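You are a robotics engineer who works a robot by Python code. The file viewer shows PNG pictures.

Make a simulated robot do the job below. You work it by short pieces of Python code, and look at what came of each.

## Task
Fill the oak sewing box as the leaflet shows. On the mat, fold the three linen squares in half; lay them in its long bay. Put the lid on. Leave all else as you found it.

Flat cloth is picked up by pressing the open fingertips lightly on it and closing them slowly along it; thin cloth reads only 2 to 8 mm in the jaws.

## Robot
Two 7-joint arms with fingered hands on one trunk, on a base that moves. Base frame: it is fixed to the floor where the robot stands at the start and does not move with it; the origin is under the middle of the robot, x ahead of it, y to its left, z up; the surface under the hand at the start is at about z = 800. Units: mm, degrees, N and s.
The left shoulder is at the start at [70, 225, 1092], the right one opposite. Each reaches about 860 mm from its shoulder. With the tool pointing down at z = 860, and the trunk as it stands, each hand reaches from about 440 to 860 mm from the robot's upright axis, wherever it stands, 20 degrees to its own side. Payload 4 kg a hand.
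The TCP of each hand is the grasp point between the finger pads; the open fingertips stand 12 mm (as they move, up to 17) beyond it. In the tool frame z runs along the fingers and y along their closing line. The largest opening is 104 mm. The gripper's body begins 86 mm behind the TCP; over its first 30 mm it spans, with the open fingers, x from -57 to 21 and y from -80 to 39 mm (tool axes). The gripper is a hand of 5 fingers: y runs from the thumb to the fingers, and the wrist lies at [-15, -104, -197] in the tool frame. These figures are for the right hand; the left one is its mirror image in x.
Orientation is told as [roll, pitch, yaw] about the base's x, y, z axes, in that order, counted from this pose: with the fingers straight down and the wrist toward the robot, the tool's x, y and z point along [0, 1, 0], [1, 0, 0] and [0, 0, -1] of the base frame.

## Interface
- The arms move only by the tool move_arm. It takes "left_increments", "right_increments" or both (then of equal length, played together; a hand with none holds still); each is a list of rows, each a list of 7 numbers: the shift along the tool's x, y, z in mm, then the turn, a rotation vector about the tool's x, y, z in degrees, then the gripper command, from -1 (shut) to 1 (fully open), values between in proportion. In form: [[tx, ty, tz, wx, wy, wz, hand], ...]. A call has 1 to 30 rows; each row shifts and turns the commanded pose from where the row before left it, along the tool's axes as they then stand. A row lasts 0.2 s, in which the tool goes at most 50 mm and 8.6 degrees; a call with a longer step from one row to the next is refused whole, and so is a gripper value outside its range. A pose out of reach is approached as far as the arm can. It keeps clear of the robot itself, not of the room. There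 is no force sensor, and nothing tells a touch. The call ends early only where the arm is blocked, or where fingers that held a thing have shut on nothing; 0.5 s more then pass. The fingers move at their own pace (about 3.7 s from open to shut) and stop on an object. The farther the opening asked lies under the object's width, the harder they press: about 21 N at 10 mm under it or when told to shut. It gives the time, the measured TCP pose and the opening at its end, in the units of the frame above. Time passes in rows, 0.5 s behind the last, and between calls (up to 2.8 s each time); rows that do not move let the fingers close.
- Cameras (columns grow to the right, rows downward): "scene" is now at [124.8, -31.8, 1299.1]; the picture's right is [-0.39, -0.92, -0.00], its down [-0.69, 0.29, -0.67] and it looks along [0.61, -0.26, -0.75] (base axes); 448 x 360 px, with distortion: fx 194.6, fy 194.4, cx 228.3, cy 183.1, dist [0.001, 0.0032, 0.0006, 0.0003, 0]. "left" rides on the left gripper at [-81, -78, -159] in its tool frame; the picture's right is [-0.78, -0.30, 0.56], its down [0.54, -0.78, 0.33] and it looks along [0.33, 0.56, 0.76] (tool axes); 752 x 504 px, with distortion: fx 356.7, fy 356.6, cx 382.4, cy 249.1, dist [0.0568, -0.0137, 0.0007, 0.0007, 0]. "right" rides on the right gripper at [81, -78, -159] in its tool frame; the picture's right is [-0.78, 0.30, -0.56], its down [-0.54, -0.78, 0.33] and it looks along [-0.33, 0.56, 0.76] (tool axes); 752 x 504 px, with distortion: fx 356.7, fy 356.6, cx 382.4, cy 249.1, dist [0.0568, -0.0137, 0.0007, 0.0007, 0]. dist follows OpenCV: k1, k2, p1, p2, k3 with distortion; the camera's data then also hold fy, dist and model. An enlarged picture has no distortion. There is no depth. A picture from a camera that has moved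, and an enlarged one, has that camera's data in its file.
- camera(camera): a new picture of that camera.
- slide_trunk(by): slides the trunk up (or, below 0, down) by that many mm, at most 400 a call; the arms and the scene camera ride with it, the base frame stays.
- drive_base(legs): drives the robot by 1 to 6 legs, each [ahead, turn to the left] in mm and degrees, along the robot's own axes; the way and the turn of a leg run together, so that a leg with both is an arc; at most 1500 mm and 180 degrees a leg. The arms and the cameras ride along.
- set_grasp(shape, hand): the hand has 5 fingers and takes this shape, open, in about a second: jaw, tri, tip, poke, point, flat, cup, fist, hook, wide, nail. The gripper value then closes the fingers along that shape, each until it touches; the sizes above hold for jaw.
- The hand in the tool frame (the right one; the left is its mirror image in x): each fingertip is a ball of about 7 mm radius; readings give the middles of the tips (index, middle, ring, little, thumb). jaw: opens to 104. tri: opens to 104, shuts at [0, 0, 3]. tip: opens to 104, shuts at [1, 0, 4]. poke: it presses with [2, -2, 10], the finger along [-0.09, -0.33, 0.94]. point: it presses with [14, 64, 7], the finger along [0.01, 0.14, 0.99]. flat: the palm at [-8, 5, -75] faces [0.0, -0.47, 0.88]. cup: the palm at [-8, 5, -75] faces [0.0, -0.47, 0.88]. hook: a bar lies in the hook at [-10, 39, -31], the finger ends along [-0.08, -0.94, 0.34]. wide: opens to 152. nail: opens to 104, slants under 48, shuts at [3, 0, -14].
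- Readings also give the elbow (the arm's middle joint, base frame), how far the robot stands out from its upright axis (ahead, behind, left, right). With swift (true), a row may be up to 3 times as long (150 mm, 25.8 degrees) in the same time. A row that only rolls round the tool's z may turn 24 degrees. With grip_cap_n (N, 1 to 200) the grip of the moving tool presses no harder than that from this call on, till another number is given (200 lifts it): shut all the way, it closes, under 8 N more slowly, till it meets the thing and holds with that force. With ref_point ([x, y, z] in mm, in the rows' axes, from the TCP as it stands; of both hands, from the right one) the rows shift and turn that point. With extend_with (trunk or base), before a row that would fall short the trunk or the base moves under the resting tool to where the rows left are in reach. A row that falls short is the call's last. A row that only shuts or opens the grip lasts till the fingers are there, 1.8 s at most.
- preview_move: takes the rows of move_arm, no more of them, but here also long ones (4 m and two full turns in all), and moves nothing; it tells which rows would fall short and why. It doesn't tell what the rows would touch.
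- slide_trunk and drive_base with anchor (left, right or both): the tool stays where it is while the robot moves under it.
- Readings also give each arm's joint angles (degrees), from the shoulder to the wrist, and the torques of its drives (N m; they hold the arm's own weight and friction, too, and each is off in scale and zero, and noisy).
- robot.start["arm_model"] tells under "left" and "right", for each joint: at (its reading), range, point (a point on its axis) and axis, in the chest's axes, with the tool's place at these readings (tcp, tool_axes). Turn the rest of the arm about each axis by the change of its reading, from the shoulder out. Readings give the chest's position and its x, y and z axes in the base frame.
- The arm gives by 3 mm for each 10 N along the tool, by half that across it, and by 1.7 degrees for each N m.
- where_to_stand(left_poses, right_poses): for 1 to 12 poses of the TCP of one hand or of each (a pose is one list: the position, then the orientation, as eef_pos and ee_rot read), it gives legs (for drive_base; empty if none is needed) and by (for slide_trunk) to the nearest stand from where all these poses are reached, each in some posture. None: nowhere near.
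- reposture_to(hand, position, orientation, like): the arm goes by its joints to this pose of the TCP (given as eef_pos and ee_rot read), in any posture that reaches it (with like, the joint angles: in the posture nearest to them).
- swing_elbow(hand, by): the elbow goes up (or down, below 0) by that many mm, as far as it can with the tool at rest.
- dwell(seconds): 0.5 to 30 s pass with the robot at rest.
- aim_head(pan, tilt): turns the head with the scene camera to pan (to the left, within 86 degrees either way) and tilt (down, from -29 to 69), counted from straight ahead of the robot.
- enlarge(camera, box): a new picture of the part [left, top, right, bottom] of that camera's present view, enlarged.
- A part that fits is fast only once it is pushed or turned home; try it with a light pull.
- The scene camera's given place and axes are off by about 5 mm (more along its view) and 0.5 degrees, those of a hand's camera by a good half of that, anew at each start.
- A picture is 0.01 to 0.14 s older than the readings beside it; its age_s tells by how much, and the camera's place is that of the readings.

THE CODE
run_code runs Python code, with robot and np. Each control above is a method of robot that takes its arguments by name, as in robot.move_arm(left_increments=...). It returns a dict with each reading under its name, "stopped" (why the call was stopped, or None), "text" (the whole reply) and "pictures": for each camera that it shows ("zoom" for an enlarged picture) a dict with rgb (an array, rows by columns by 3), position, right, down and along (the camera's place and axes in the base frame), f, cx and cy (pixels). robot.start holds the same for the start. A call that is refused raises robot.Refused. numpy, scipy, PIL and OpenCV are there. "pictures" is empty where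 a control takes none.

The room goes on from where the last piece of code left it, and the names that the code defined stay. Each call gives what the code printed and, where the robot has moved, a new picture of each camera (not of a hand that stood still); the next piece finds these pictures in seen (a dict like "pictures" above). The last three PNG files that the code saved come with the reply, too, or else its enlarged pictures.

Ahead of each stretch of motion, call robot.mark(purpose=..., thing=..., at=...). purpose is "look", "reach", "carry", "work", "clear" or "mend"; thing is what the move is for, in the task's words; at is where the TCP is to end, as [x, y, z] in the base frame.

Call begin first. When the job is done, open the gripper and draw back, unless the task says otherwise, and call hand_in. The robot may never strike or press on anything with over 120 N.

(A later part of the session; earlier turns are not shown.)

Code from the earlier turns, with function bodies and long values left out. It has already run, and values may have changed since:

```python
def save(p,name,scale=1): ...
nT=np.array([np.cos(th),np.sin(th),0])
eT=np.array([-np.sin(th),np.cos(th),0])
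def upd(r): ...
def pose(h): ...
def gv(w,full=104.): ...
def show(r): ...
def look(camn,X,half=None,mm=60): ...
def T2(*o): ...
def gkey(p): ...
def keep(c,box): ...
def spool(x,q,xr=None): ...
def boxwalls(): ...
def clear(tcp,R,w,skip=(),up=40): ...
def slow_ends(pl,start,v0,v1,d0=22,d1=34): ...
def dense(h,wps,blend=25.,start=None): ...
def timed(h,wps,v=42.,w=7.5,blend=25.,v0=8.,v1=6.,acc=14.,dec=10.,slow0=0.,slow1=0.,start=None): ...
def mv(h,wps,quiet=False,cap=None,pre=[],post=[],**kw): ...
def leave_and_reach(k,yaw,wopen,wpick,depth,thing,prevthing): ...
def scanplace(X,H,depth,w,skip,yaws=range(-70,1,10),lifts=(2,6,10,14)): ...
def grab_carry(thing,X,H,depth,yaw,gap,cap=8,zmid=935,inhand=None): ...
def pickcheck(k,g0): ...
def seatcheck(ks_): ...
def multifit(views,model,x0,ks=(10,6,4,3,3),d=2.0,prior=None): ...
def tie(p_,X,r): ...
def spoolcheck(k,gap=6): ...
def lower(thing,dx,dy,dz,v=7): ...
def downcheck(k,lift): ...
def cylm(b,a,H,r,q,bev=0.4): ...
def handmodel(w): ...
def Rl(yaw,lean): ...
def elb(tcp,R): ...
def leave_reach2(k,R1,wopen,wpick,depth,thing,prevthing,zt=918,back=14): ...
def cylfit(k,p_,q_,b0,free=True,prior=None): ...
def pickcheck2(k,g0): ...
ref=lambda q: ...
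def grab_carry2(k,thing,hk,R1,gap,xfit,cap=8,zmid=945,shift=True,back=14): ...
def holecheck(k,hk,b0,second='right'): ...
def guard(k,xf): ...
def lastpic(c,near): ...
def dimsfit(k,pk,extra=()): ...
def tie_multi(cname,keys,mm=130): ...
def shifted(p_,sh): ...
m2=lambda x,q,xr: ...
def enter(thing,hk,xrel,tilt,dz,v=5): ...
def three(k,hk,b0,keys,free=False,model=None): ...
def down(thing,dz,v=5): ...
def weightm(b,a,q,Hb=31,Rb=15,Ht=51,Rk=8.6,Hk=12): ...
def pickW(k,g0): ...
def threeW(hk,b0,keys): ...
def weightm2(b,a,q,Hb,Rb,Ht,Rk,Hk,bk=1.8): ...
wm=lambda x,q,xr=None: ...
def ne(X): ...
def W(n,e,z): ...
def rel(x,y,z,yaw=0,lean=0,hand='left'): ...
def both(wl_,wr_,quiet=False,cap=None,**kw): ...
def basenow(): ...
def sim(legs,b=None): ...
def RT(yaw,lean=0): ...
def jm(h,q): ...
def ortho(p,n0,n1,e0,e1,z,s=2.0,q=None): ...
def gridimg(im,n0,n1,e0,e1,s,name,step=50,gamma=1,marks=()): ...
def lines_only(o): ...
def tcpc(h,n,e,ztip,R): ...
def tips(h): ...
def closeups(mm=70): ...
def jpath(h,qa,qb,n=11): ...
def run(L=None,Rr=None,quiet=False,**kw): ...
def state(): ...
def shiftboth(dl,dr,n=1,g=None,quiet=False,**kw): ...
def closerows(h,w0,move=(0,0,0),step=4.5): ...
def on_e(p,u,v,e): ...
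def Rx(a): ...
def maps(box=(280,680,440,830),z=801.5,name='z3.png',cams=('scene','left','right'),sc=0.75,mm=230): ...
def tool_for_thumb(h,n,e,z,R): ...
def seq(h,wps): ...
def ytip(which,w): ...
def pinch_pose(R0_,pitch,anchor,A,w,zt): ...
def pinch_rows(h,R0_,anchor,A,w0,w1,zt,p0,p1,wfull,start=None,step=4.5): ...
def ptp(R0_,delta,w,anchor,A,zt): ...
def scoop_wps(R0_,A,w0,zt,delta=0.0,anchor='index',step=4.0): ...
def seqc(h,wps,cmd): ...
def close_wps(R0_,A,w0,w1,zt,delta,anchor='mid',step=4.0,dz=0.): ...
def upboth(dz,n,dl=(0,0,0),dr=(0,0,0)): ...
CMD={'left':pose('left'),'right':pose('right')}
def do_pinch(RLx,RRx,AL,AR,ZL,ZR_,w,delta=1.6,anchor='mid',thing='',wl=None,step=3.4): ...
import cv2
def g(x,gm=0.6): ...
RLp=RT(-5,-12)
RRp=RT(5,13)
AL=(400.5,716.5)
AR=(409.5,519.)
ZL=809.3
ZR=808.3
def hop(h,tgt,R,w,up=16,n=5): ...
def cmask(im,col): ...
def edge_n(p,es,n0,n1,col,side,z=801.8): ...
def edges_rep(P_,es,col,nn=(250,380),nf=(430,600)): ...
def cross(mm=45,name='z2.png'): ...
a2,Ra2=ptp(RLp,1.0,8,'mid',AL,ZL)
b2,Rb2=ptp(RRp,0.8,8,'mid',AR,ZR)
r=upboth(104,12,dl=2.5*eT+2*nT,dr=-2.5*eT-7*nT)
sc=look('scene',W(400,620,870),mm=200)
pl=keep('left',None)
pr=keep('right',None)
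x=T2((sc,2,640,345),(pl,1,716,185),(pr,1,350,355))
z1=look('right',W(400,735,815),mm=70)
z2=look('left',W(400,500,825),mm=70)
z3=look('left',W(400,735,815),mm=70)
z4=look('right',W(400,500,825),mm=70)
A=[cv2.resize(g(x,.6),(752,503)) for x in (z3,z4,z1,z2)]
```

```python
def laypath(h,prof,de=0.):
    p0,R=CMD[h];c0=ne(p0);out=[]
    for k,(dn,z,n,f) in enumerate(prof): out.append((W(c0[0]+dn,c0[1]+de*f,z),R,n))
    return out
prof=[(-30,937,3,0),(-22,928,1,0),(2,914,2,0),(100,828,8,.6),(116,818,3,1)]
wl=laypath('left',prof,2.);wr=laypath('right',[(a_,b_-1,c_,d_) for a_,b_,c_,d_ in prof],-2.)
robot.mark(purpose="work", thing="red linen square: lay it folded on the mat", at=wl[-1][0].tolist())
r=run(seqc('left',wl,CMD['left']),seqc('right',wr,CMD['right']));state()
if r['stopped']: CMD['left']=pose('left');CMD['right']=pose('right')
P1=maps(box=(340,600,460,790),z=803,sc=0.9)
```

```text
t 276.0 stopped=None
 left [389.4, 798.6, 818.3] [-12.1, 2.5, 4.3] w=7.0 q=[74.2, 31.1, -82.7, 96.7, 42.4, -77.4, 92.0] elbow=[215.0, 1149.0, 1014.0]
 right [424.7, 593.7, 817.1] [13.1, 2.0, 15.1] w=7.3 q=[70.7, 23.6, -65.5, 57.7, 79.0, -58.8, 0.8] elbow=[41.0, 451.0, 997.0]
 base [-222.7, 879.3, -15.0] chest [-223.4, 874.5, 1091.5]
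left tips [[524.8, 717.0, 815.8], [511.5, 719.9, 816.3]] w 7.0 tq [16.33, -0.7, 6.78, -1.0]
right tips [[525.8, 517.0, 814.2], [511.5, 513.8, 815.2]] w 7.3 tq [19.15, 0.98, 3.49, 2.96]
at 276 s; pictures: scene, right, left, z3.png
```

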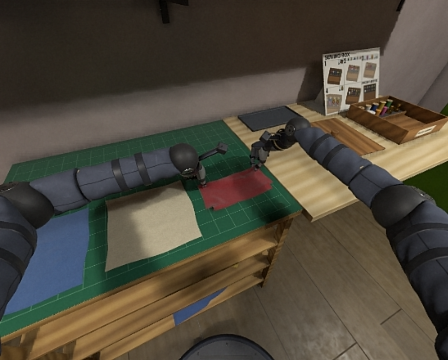

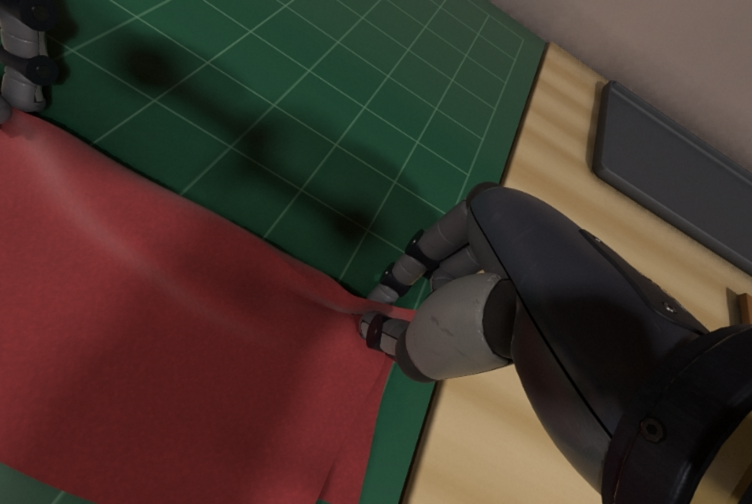

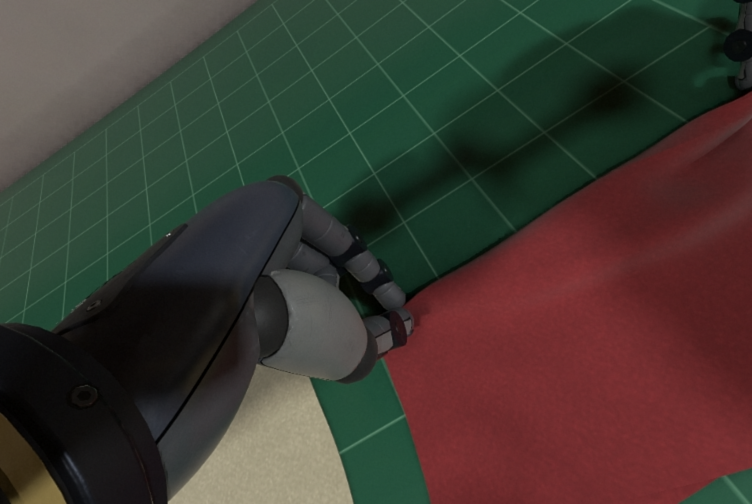

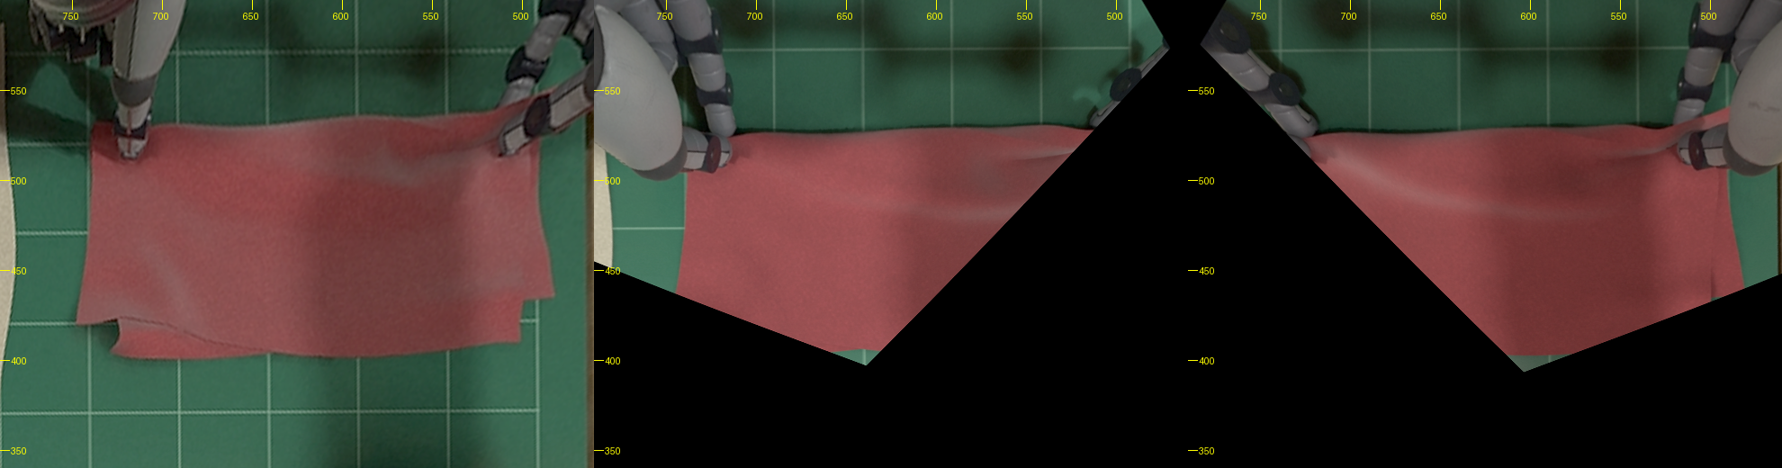

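```python
robot.mark(purpose="clear", thing="red linen square", at=(CMD['left'][0]+[0,0,25]).tolist())
def relw(h,w=24,up=26,back=0):
    p,R=CMD[h];return [(p,R,1,gv(w)),(p+[0,0,2],R,2),(p+[0,0,up]-back*nT,R,4)]
r=run(seqc('left',relw('left',back=14),CMD['left']),seqc('right',relw('right',back=14),CMD['right']));state()
if r['stopped']: CMD['left']=pose('left');CMD['right']=pose('right')
P1=maps(box=(340,600,460,790),z=803,sc=0.9)
sc=look('scene',W(465,620,803),mm=170);save(cv2.resize(g(sc,.7),None,fx=2.4,fy=2.4,interpolation=cv2.INTER_CUBIC),'z1.png',1.0)
```

```text
t 278.6 stopped=None
 left [376.1, 796.2, 844.0] [-12.1, 2.5, 4.3] w=25.1 q=[75.9, 31.3, -81.2, 100.3, 44.1, -81.5, 92.8] elbow=[217.0, 1150.0, 1023.0]
 right [411.1, 590.4, 842.6] [13.0, 2.0, 15.1] w=25.7 q=[71.7, 26.9, -64.9, 63.9, 78.5, -61.5, 4.4] elbow=[31.0, 435.0, 1005.0]
 base [-222.7, 879.3, -15.0] chest [-223.2, 874.5, 1091.5]
left tips [[523.6, 719.6, 838.9], [485.4, 722.4, 842.6]] w 25.1 tq [16.34, -0.7, 6.81, -0.78]
right tips [[523.3, 515.8, 838.4], [485.5, 511.7, 840.7]] w 25.7 tq [19.49, 0.57, 3.78, 2.39]
at 279 s; pictures: scene, right, left, z3.png, z1.png
```

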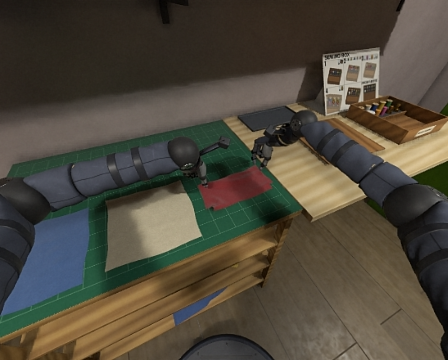

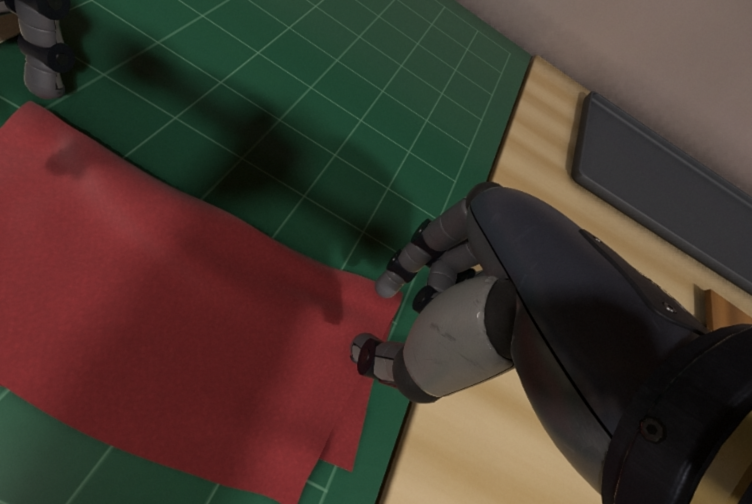

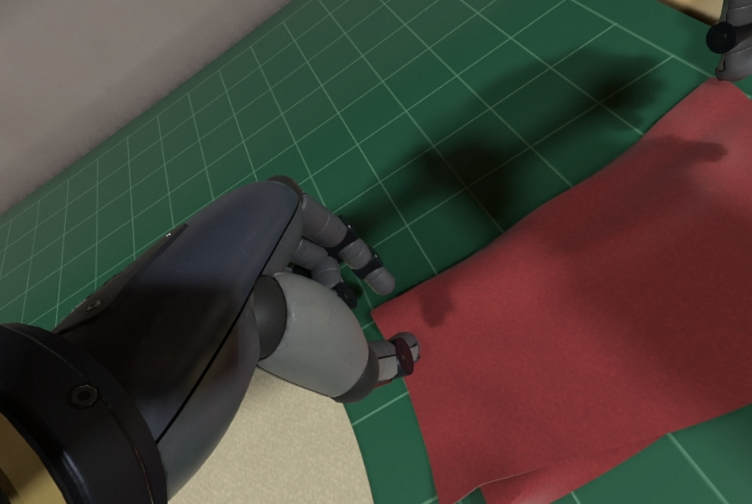

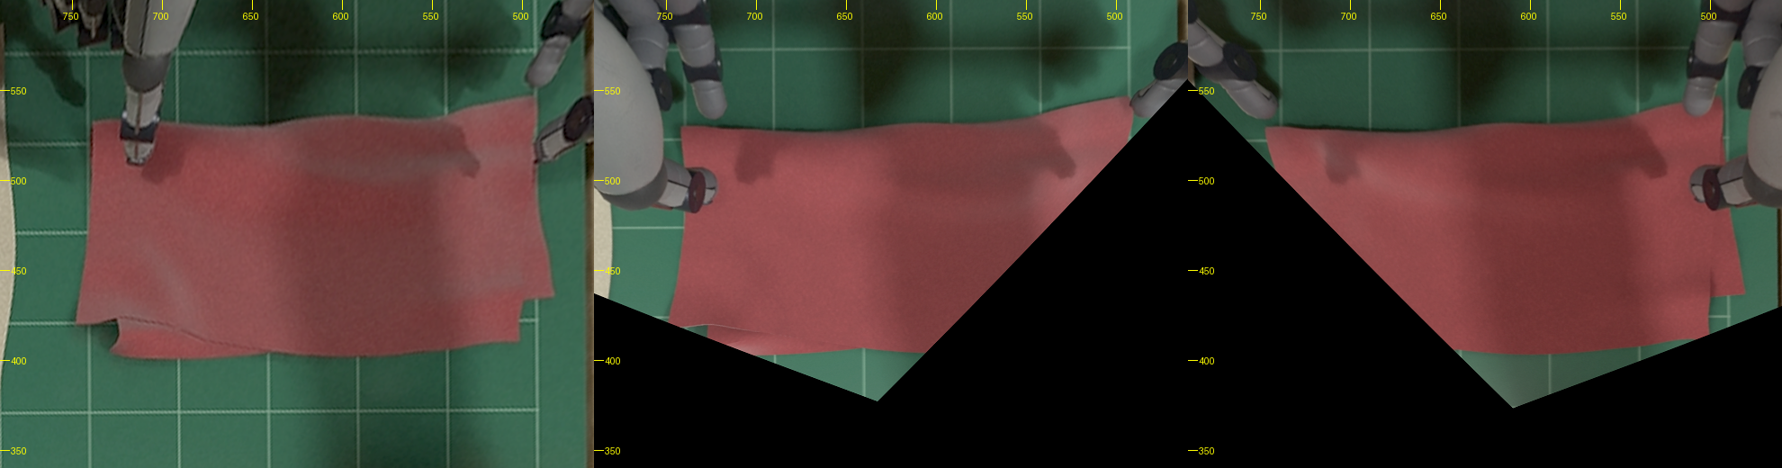

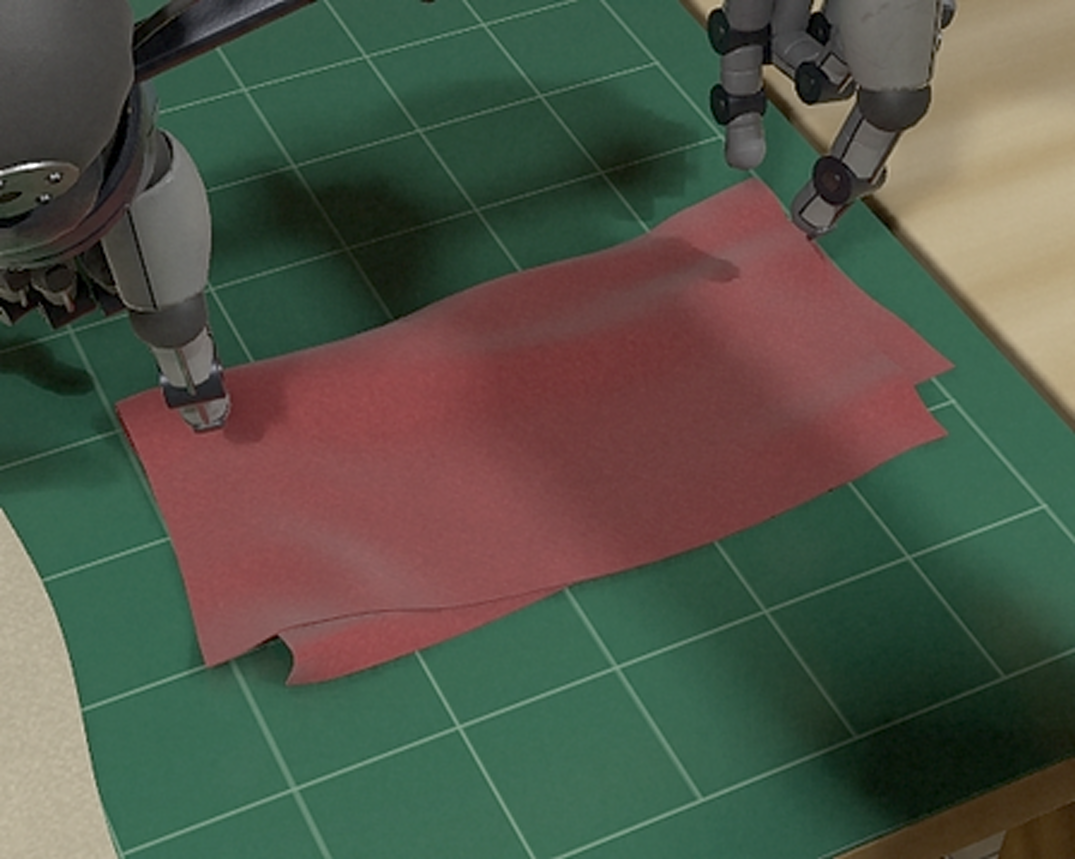

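```python
wd=26
aL,RaL=ptp(RLp,5,wd,'index',(470,716),815.2);aR,RaR=ptp(RRp,5,wd,'index',(487,524),814.4)
dL=-12*nT-10*eT;dR=20*nT-8*eT
robot.mark(purpose="work", thing="red linen square: bring its corners together", at=(aL+dL).tolist())
L=seqc('left',[(aL+[0,0,9],RaL,4),(aL,RaL,3),(aL+dL*.6,RaL,4)],CMD['left']);Rr=seqc('right',[(aR+[0,0,9],RaR,4),(aR,RaR,3),(aR+dR*.6,RaR,4)],CMD['right'])
r=run(L,Rr);state()
P1=maps(box=(340,600,460,790),z=803,sc=0.9)
```

```text
t 281.9 stopped=None
 left [317.2, 777.3, 816.4] [-11.9, 6.9, 3.0] w=21.1 q=[72.9, 29.0, -82.5, 105.6, 44.4, -84.8, 98.4] elbow=[215.0, 1138.0, 1006.0]
 right [386.3, 589.0, 814.6] [13.2, 6.8, 16.2] w=23.5 q=[69.6, 27.9, -65.8, 65.6, 78.4, -64.2, 4.7] elbow=[25.0, 432.0, 995.0]
 base [-222.7, 879.3, -15.0] chest [-223.8, 874.7, 1091.5]
left tips [[461.5, 710.1, 809.1], [424.1, 714.1, 816.5]] w 21.1 tq [15.22, -1.46, 5.92, -0.28]
right tips [[498.1, 518.9, 808.8], [460.8, 514.1, 814.3]] w 23.5 tq [17.46, 0.61, 3.19, 2.25]
at 282 s; pictures: scene, right, left, z3.png
```

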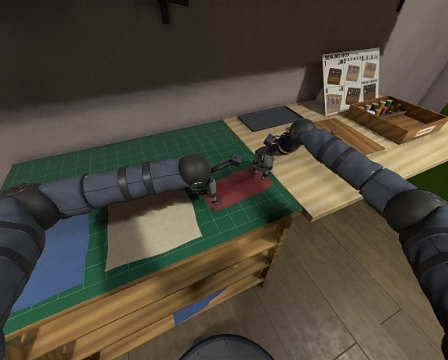

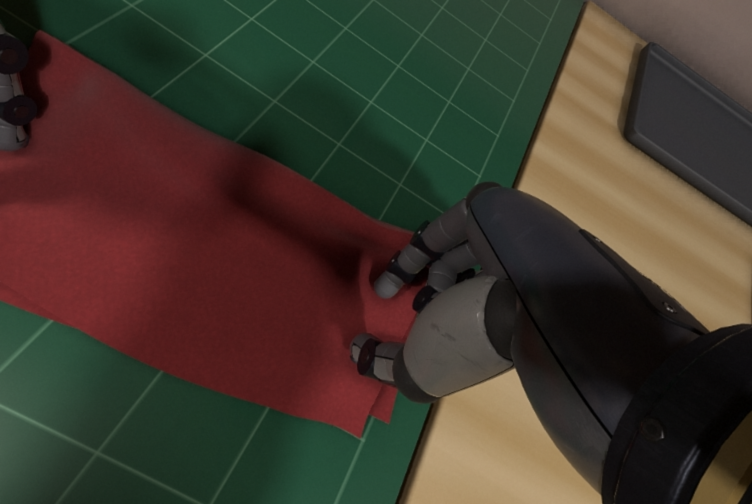

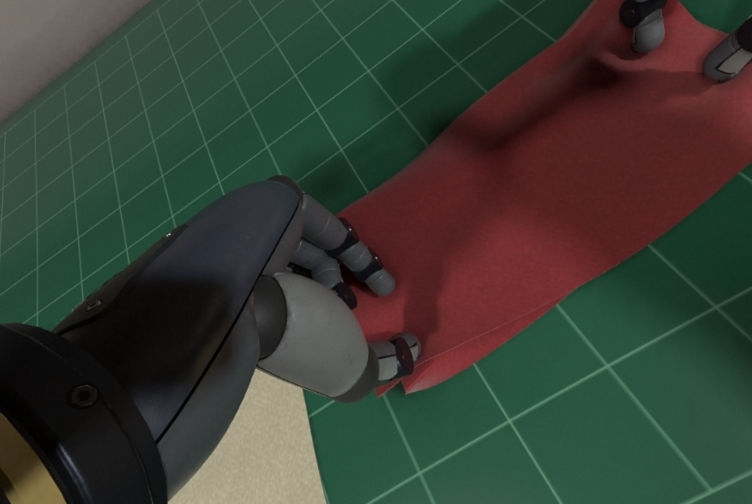

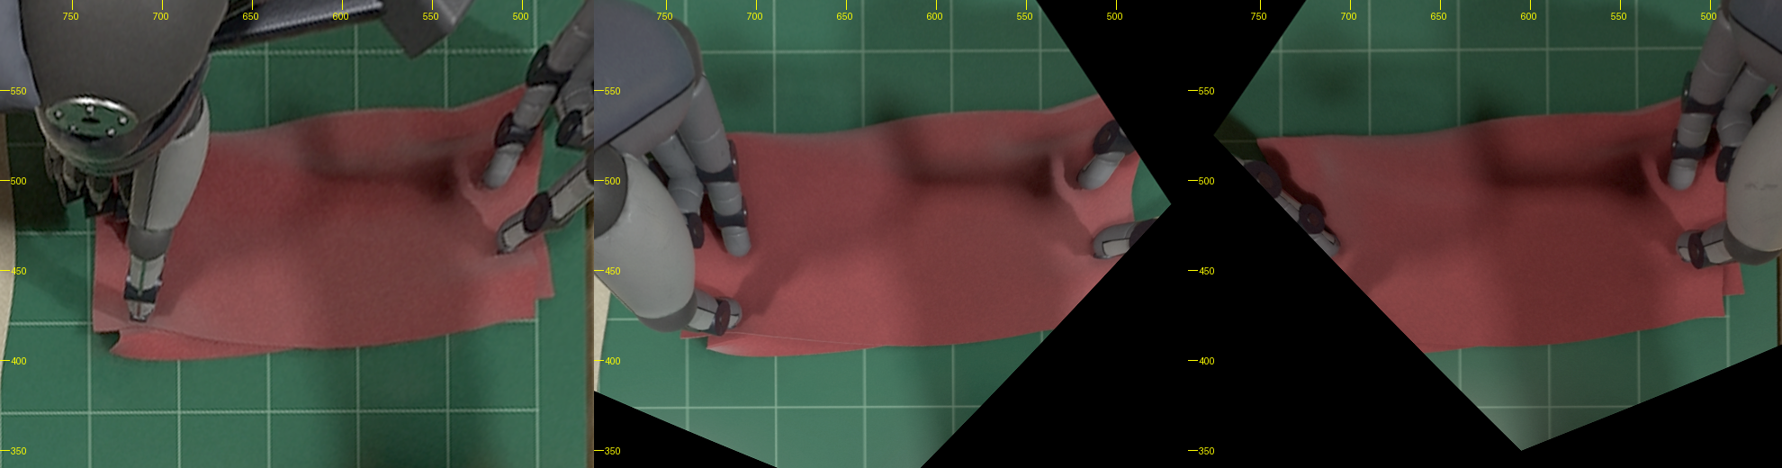

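```python
pL=aL-16*nT-13*eT;pR=aR+22*nT-12*eT
L=seqc('left',[(pL,RaL,3)],CMD['left']);Rr=seqc('right',[(pR,RaR,3)],CMD['right'])
r=run(L,Rr,quiet=True)
robot.mark(purpose="clear", thing="red linen square", at=(pL+[0,0,60]).tolist())
r=run(seqc('left',[(pL+[0,0,12],RaL,2),(pL+[0,0,60]-20*nT,RaL,2)],CMD['left']),seqc('right',[(pR+[0,0,12],RaR,2),(pR+[0,0,60]-30*nT,RaR,2)],CMD['right']));state()
P1=maps(box=(340,600,460,790),z=803,sc=0.9)
sc=look('scene',W(465,620,803),mm=170);save(cv2.resize(g(sc,.7),None,fx=2.4,fy=2.4,interpolation=cv2.INTER_CUBIC),'z1.png',1.0)
```

```text
t 284.4 stopped=None
 left [290.4, 765.4, 874.8] [-11.9, 6.9, 3.0] w=25.1 q=[78.3, 26.8, -79.3, 110.3, 50.3, -93.0, 101.3] elbow=[224.0, 1123.0, 1033.0]
 right [367.9, 578.4, 873.6] [13.1, 6.8, 16.1] w=23.5 q=[74.4, 32.8, -65.6, 72.8, 81.2, -69.4, 8.8] elbow=[13.0, 409.0, 1021.0]
 base [-222.7, 879.3, -15.0] chest [-223.3, 874.6, 1090.7]
left tips [[433.3, 702.8, 867.7], [395.7, 706.9, 874.9]] w 25.1 tq [16.3, -1.62, 7.23, -0.97]
right tips [[478.2, 511.5, 867.8], [440.9, 506.8, 873.3]] w 23.5 tq [18.68, 0.51, 4.6, 2.01]
at 284 s; pictures: scene, right, left, z3.png, z1.png
```

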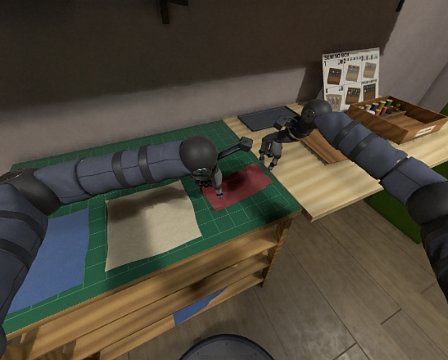

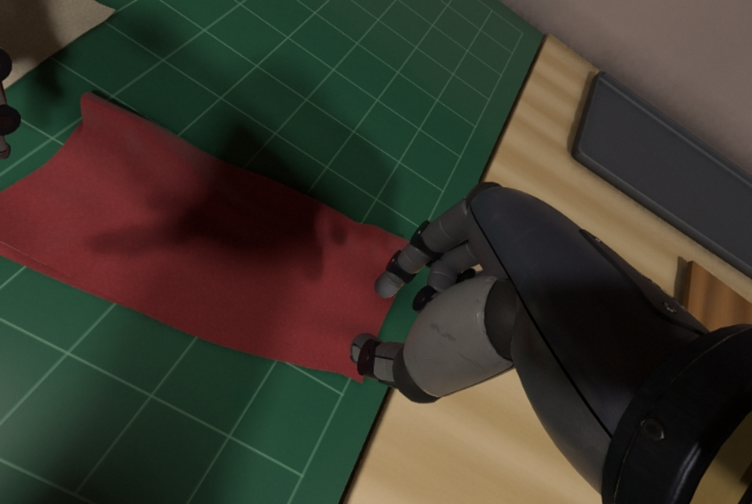

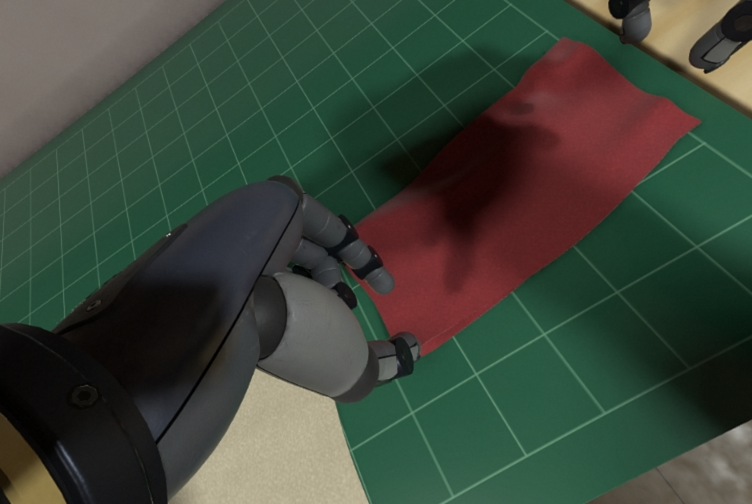

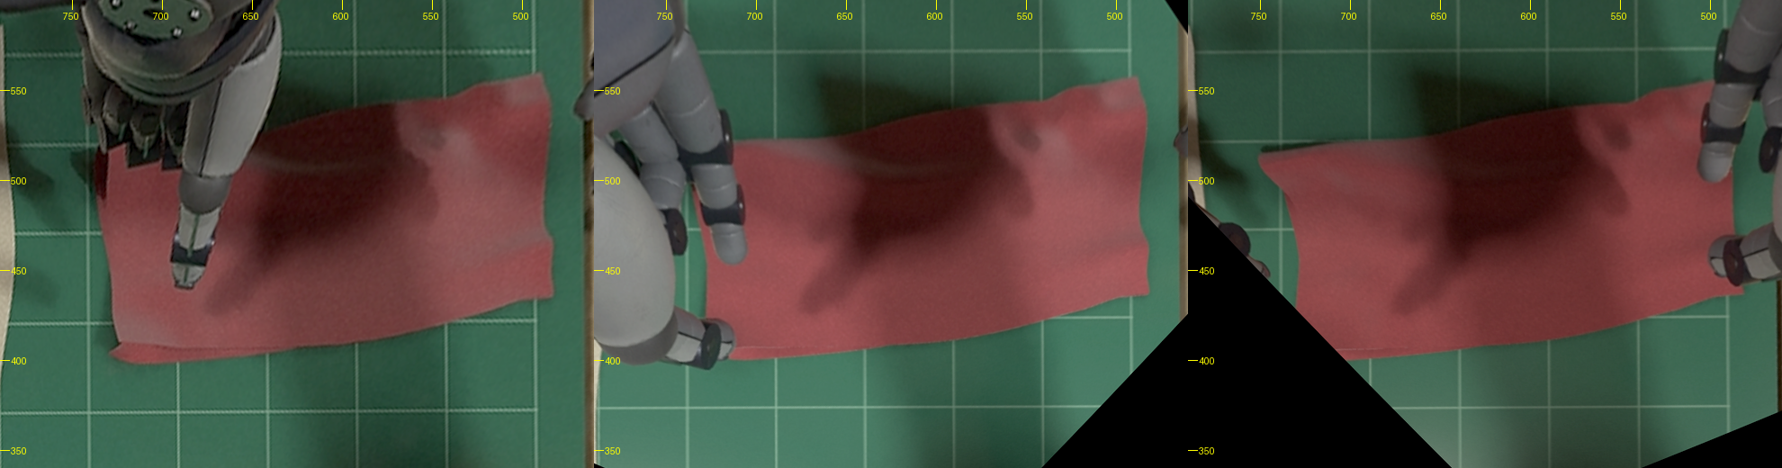

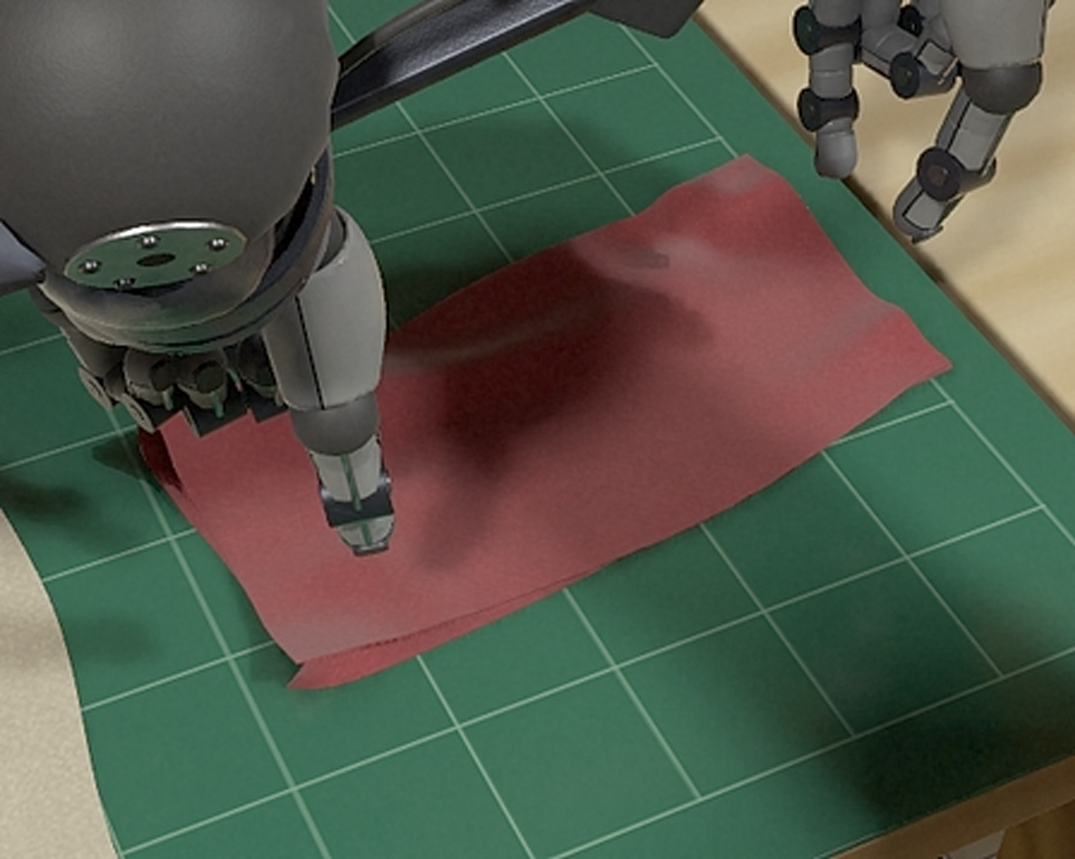

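```python
sc0=look('scene',W(460,918,801),mm=200)
robot.mark(purpose="reach", thing="cream linen square", at=W(461,1017,850).tolist())
r=robot.drive_base(legs=[[0,26]]);upd(r);show(r);state()
CMD['left']=pose('left');CMD['right']=pose('right')
B=(300,620,750,1080)
P0=maps(box=B,sc=0.9)
save(gridimg(ortho(sc0,*B,801.5,s=3),*B,3,None,step=25,gamma=.8),'z1.png',1.0)
```

```text
t 286.3 stopped=None
 left [286.1, 1002.6, 874.6] [-12.2, 7.1, 29.6] w=25.1 q=[78.1, 26.9, -79.2, 110.4, 50.2, -92.9, 101.7] elbow=[68.0, 1296.0, 1032.0]
 right [438.5, 868.6, 873.4] [13.2, 6.9, 42.3] w=23.5 q=[74.4, 32.6, -65.5, 72.5, 81.3, -69.5, 8.5] elbow=[194.0, 562.0, 1022.0]
 base [-226.3, 877.4, 11.1] chest [-223.2, 873.9, 1090.8]
left tips [[468.3, 945.7, 867.4], [432.9, 932.6, 874.8]] w 25.1 tq [15.93, -1.47, 6.25, -1.13]
right tips [[593.3, 793.3, 867.6], [561.9, 772.6, 873.1]] w 23.5 tq [17.98, 0.94, 4.3, 2.58]
at 286 s; pictures: scene, right, left, z3.png, z1.png
```

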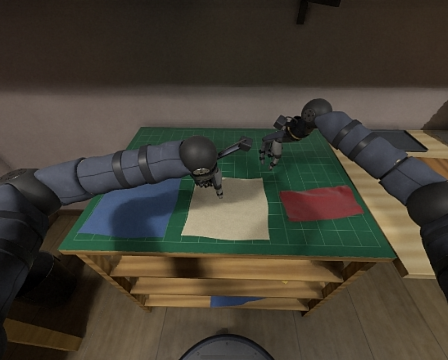

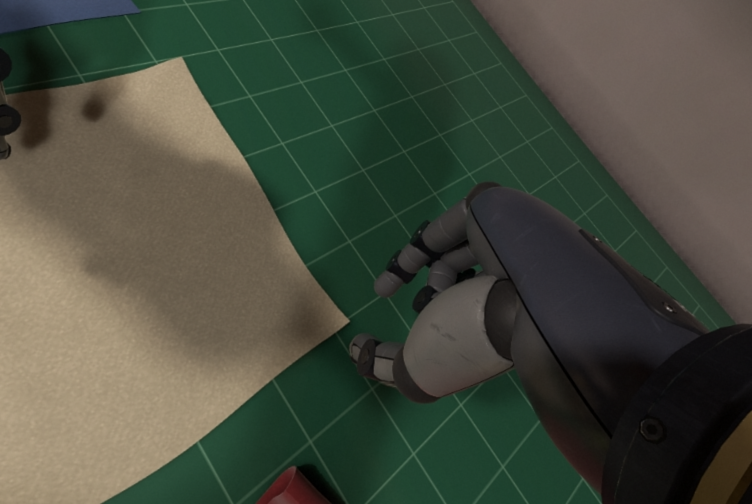

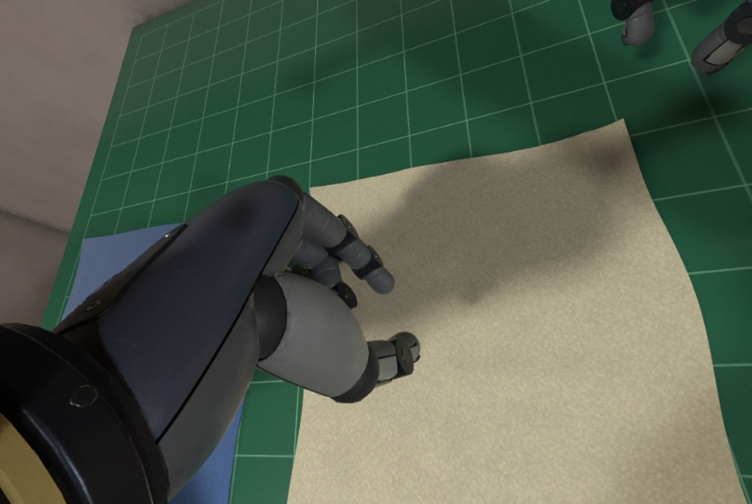

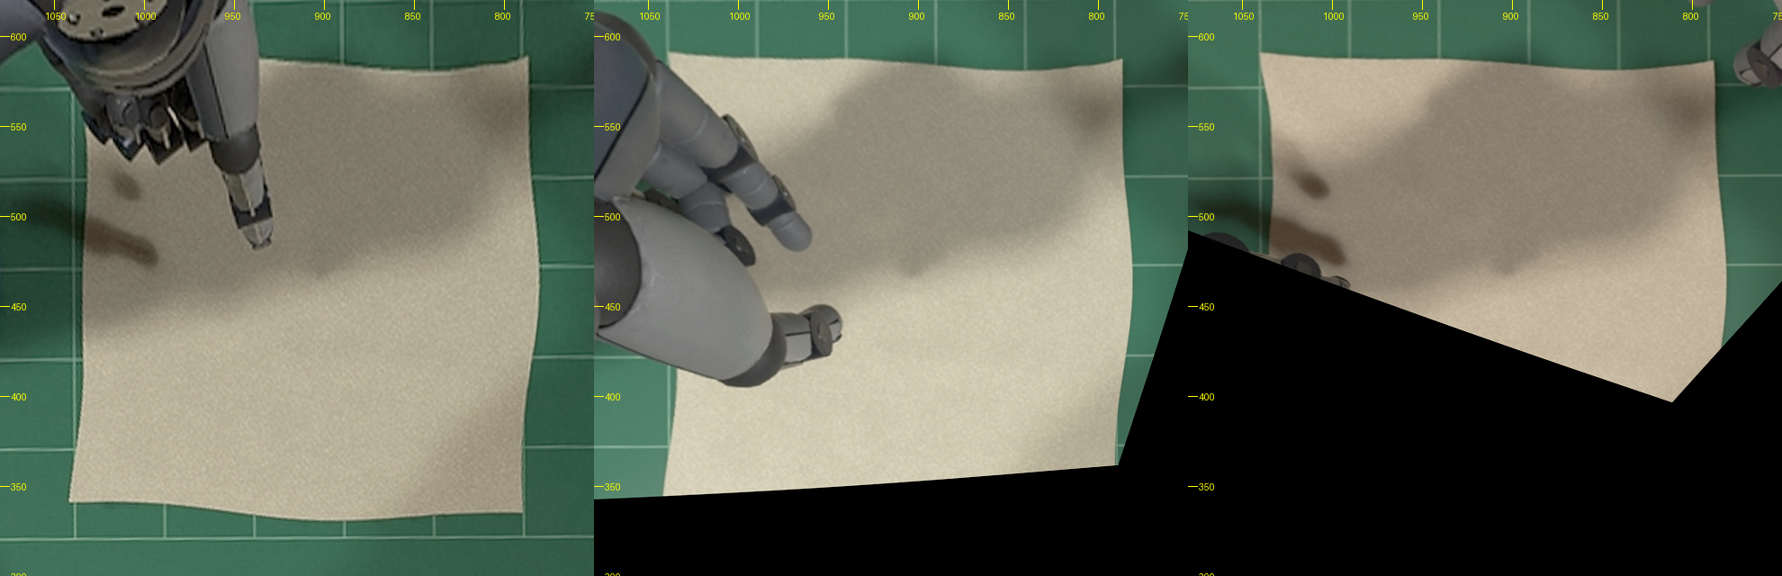

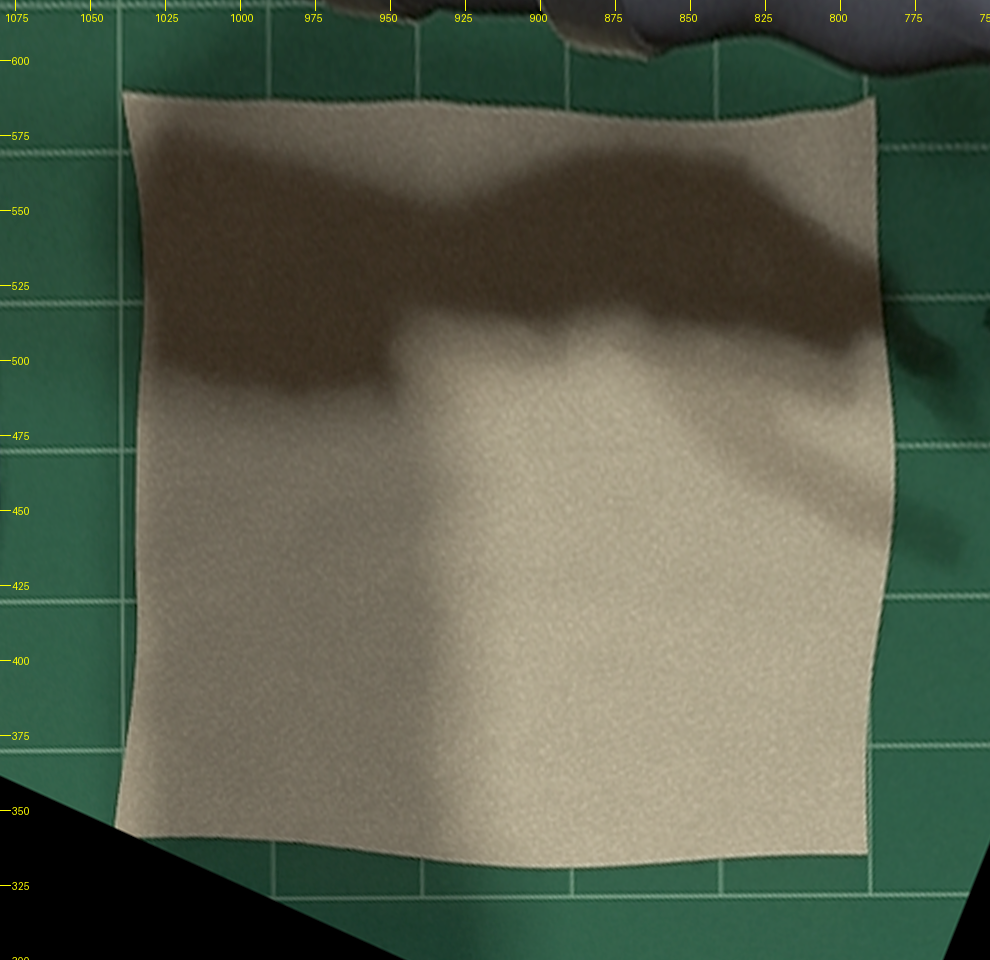

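```python
RLp=RT(-5,-12);RRp=RT(5,13)
AL=(465,1009.);AR=(460,806.5);w0=50;DL=1.25;DR=1.15;ZL=809.3;ZR=808.3
a1,Ra=ptp(RLp,DL,w0,'mid',AL,ZL);b1,Rb_=ptp(RRp,DR,w0,'mid',AR,ZR)
def appr(h,tgt,R,w,n=7): return [(tgt+[0,0,26],R,n,gv(w)),(tgt+[0,0,10],R,2),(tgt,R,3)]
robot.mark(purpose="reach", thing="cream linen square, middle line", at=a1.tolist())
r=run(seqc('left',appr('left',a1,Ra,w0),CMD['left']),seqc('right',appr('right',b1,Rb_,w0),CMD['right']));state()
B=(300,620,750,1080)
P0=maps(box=B,sc=0.9,name='z1.png');ES=[1020,1000,960,910,860,815,798]
edges_rep(P0,ES,'cream',nn=(305,420),nf=(500,620))
```

```text
t 289.4 stopped=None
 left [288.7, 1073.3, 812.9] [-12.3, 0.5, 4.3] w=49.4 q=[71.1, 44.5, -82.9, 112.0, 46.4, -62.9, 71.4] elbow=[-8.0, 1367.0, 1012.0]
 right [317.3, 871.6, 811.5] [13.0, 0.4, 15.0] w=49.4 q=[60.5, 45.3, -71.1, 115.2, 42.3, -69.0, 69.9] elbow=[144.0, 492.0, 975.0]
 base [-226.4, 877.4, 11.0] chest [-224.7, 874.1, 1090.8]
left tips [[496.1, 1004.6, 808.1], [432.1, 1011.6, 810.3]] w 49.4 tq [11.53, 1.55, 4.6, -1.41]
right tips [[491.5, 809.2, 807.1], [427.0, 803.2, 809.2]] w 49.4 tq [11.54, 1.79, 2.77, 1.45]
e    [1020, 1000, 960, 910, 860, 815, 798]
near [341.8 341.2 337.2 331.5 332.8 335.8 335.8]
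far  scene [556.2 561.8 586.  584.5 580.5 554.  555.8]
far  left [589.  588.  587.5 586.2 582.2 584.5 586.2]
far  right [589.  587.8 587.2 585.8 581.8 584.  585.8]
at 289 s; pictures: scene, right, left, z1.png
```

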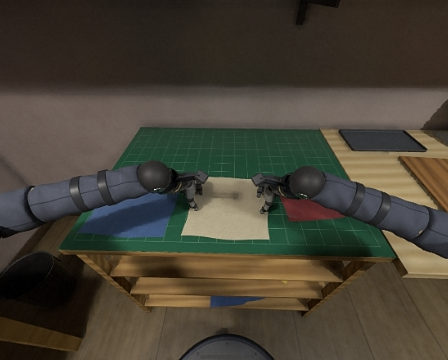

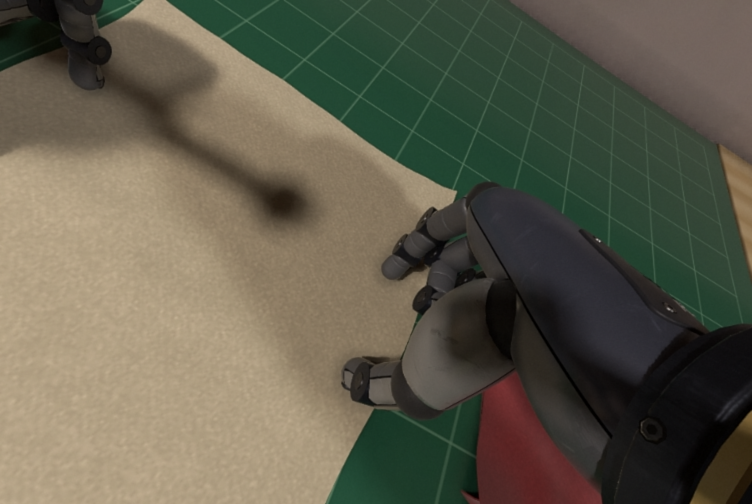

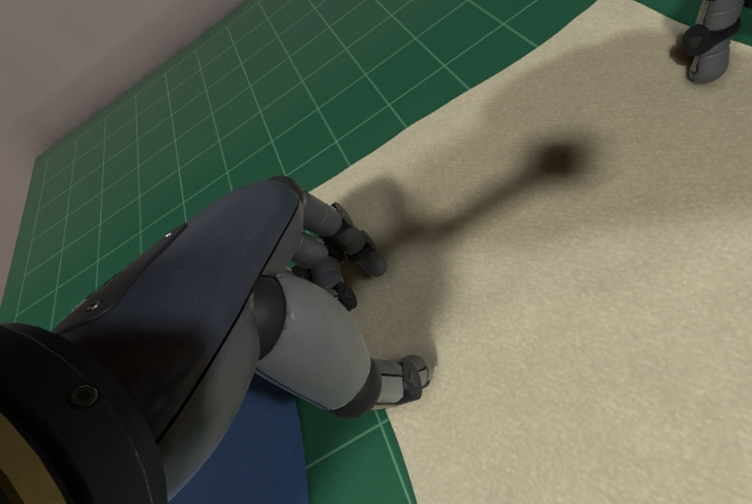

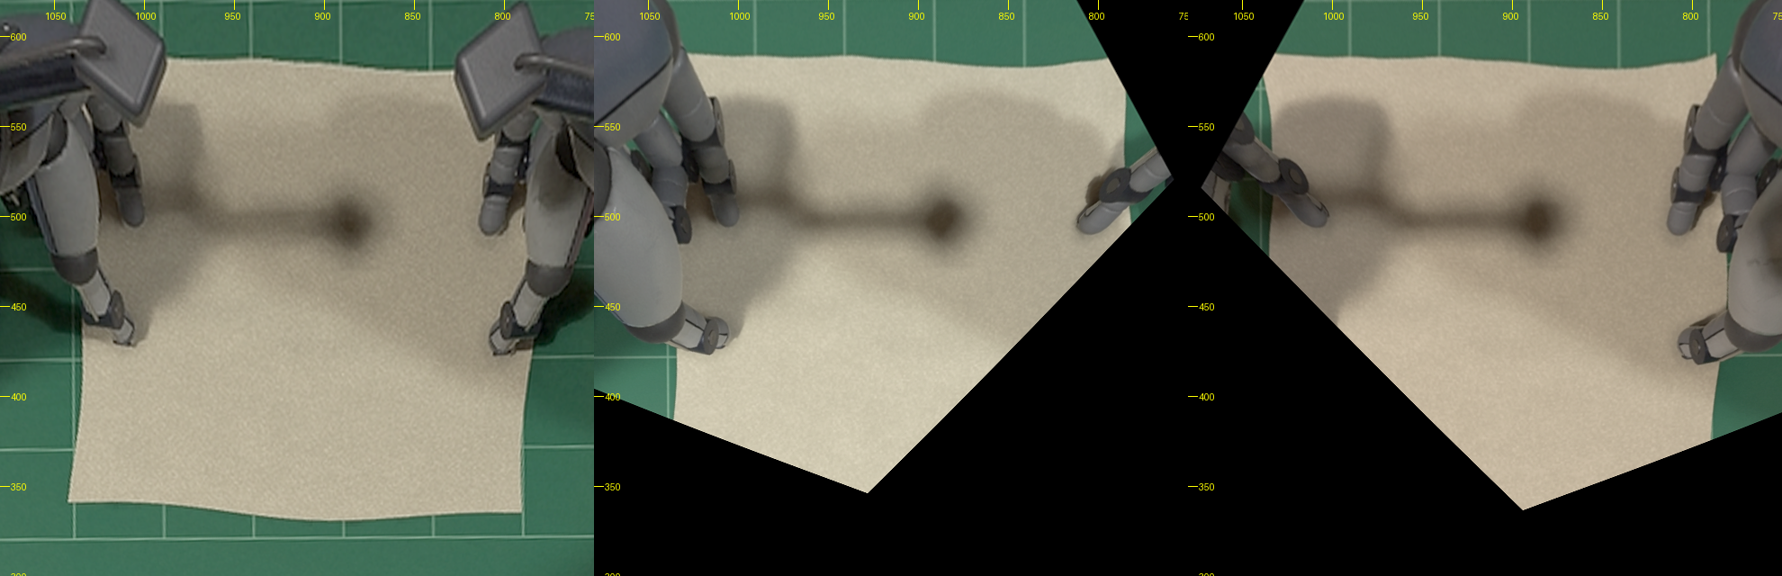

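```python
robot.mark(purpose="work", thing="cream linen square: gather its middle line", at=a1.tolist())
r=run(seqc('left',close_wps(RLp,AL,w0,38,ZL,DL,'mid',3.1),CMD['left']),seqc('right',close_wps(RRp,AR,w0,38,ZR,DR,'mid',3.1),CMD['right']));state()
P1=maps(box=B,sc=0.9);edges_rep(P1,ES,'cream',nn=(305,420),nf=(500,620));cr=cross()
```

```text
t 290.7 stopped=None
 left [288.2, 1073.4, 812.3] [-12.2, 0.8, 4.4] w=35.9 q=[71.1, 44.4, -82.9, 111.8, 46.6, -63.1, 71.4] elbow=[-7.0, 1367.0, 1012.0]
 right [316.4, 871.7, 810.9] [13.1, 0.8, 15.0] w=32.7 q=[60.5, 45.2, -71.1, 115.1, 42.8, -69.1, 69.8] elbow=[144.0, 492.0, 975.0]
 base [-226.4, 877.4, 11.0] chest [-225.0, 874.3, 1090.8]
left tips [[487.1, 1005.8, 808.9], [440.7, 1010.7, 810.6]] w 35.9 tq [12.51, 0.21, 5.14, -1.0]
right tips [[477.7, 809.2, 807.9], [434.5, 804.1, 809.3]] w 32.7 tq [11.91, 1.84, 3.01, 1.37]
e    [1020, 1000, 960, 910, 860, 815, 798]
near [341.2 341.8 339.5 335.5 337.8 342.5 343. ]
far  scene [547.5 566.  582.  579.  573.  555.2 557. ]
far  left [585.8 583.8 582.2 579.2 573.  572.8 573.8]
far  right [586.  584.2 582.8 580.  574.  573.8 575.2]
at 291 s; pictures: scene, right, left, z3.png, z2.png
```

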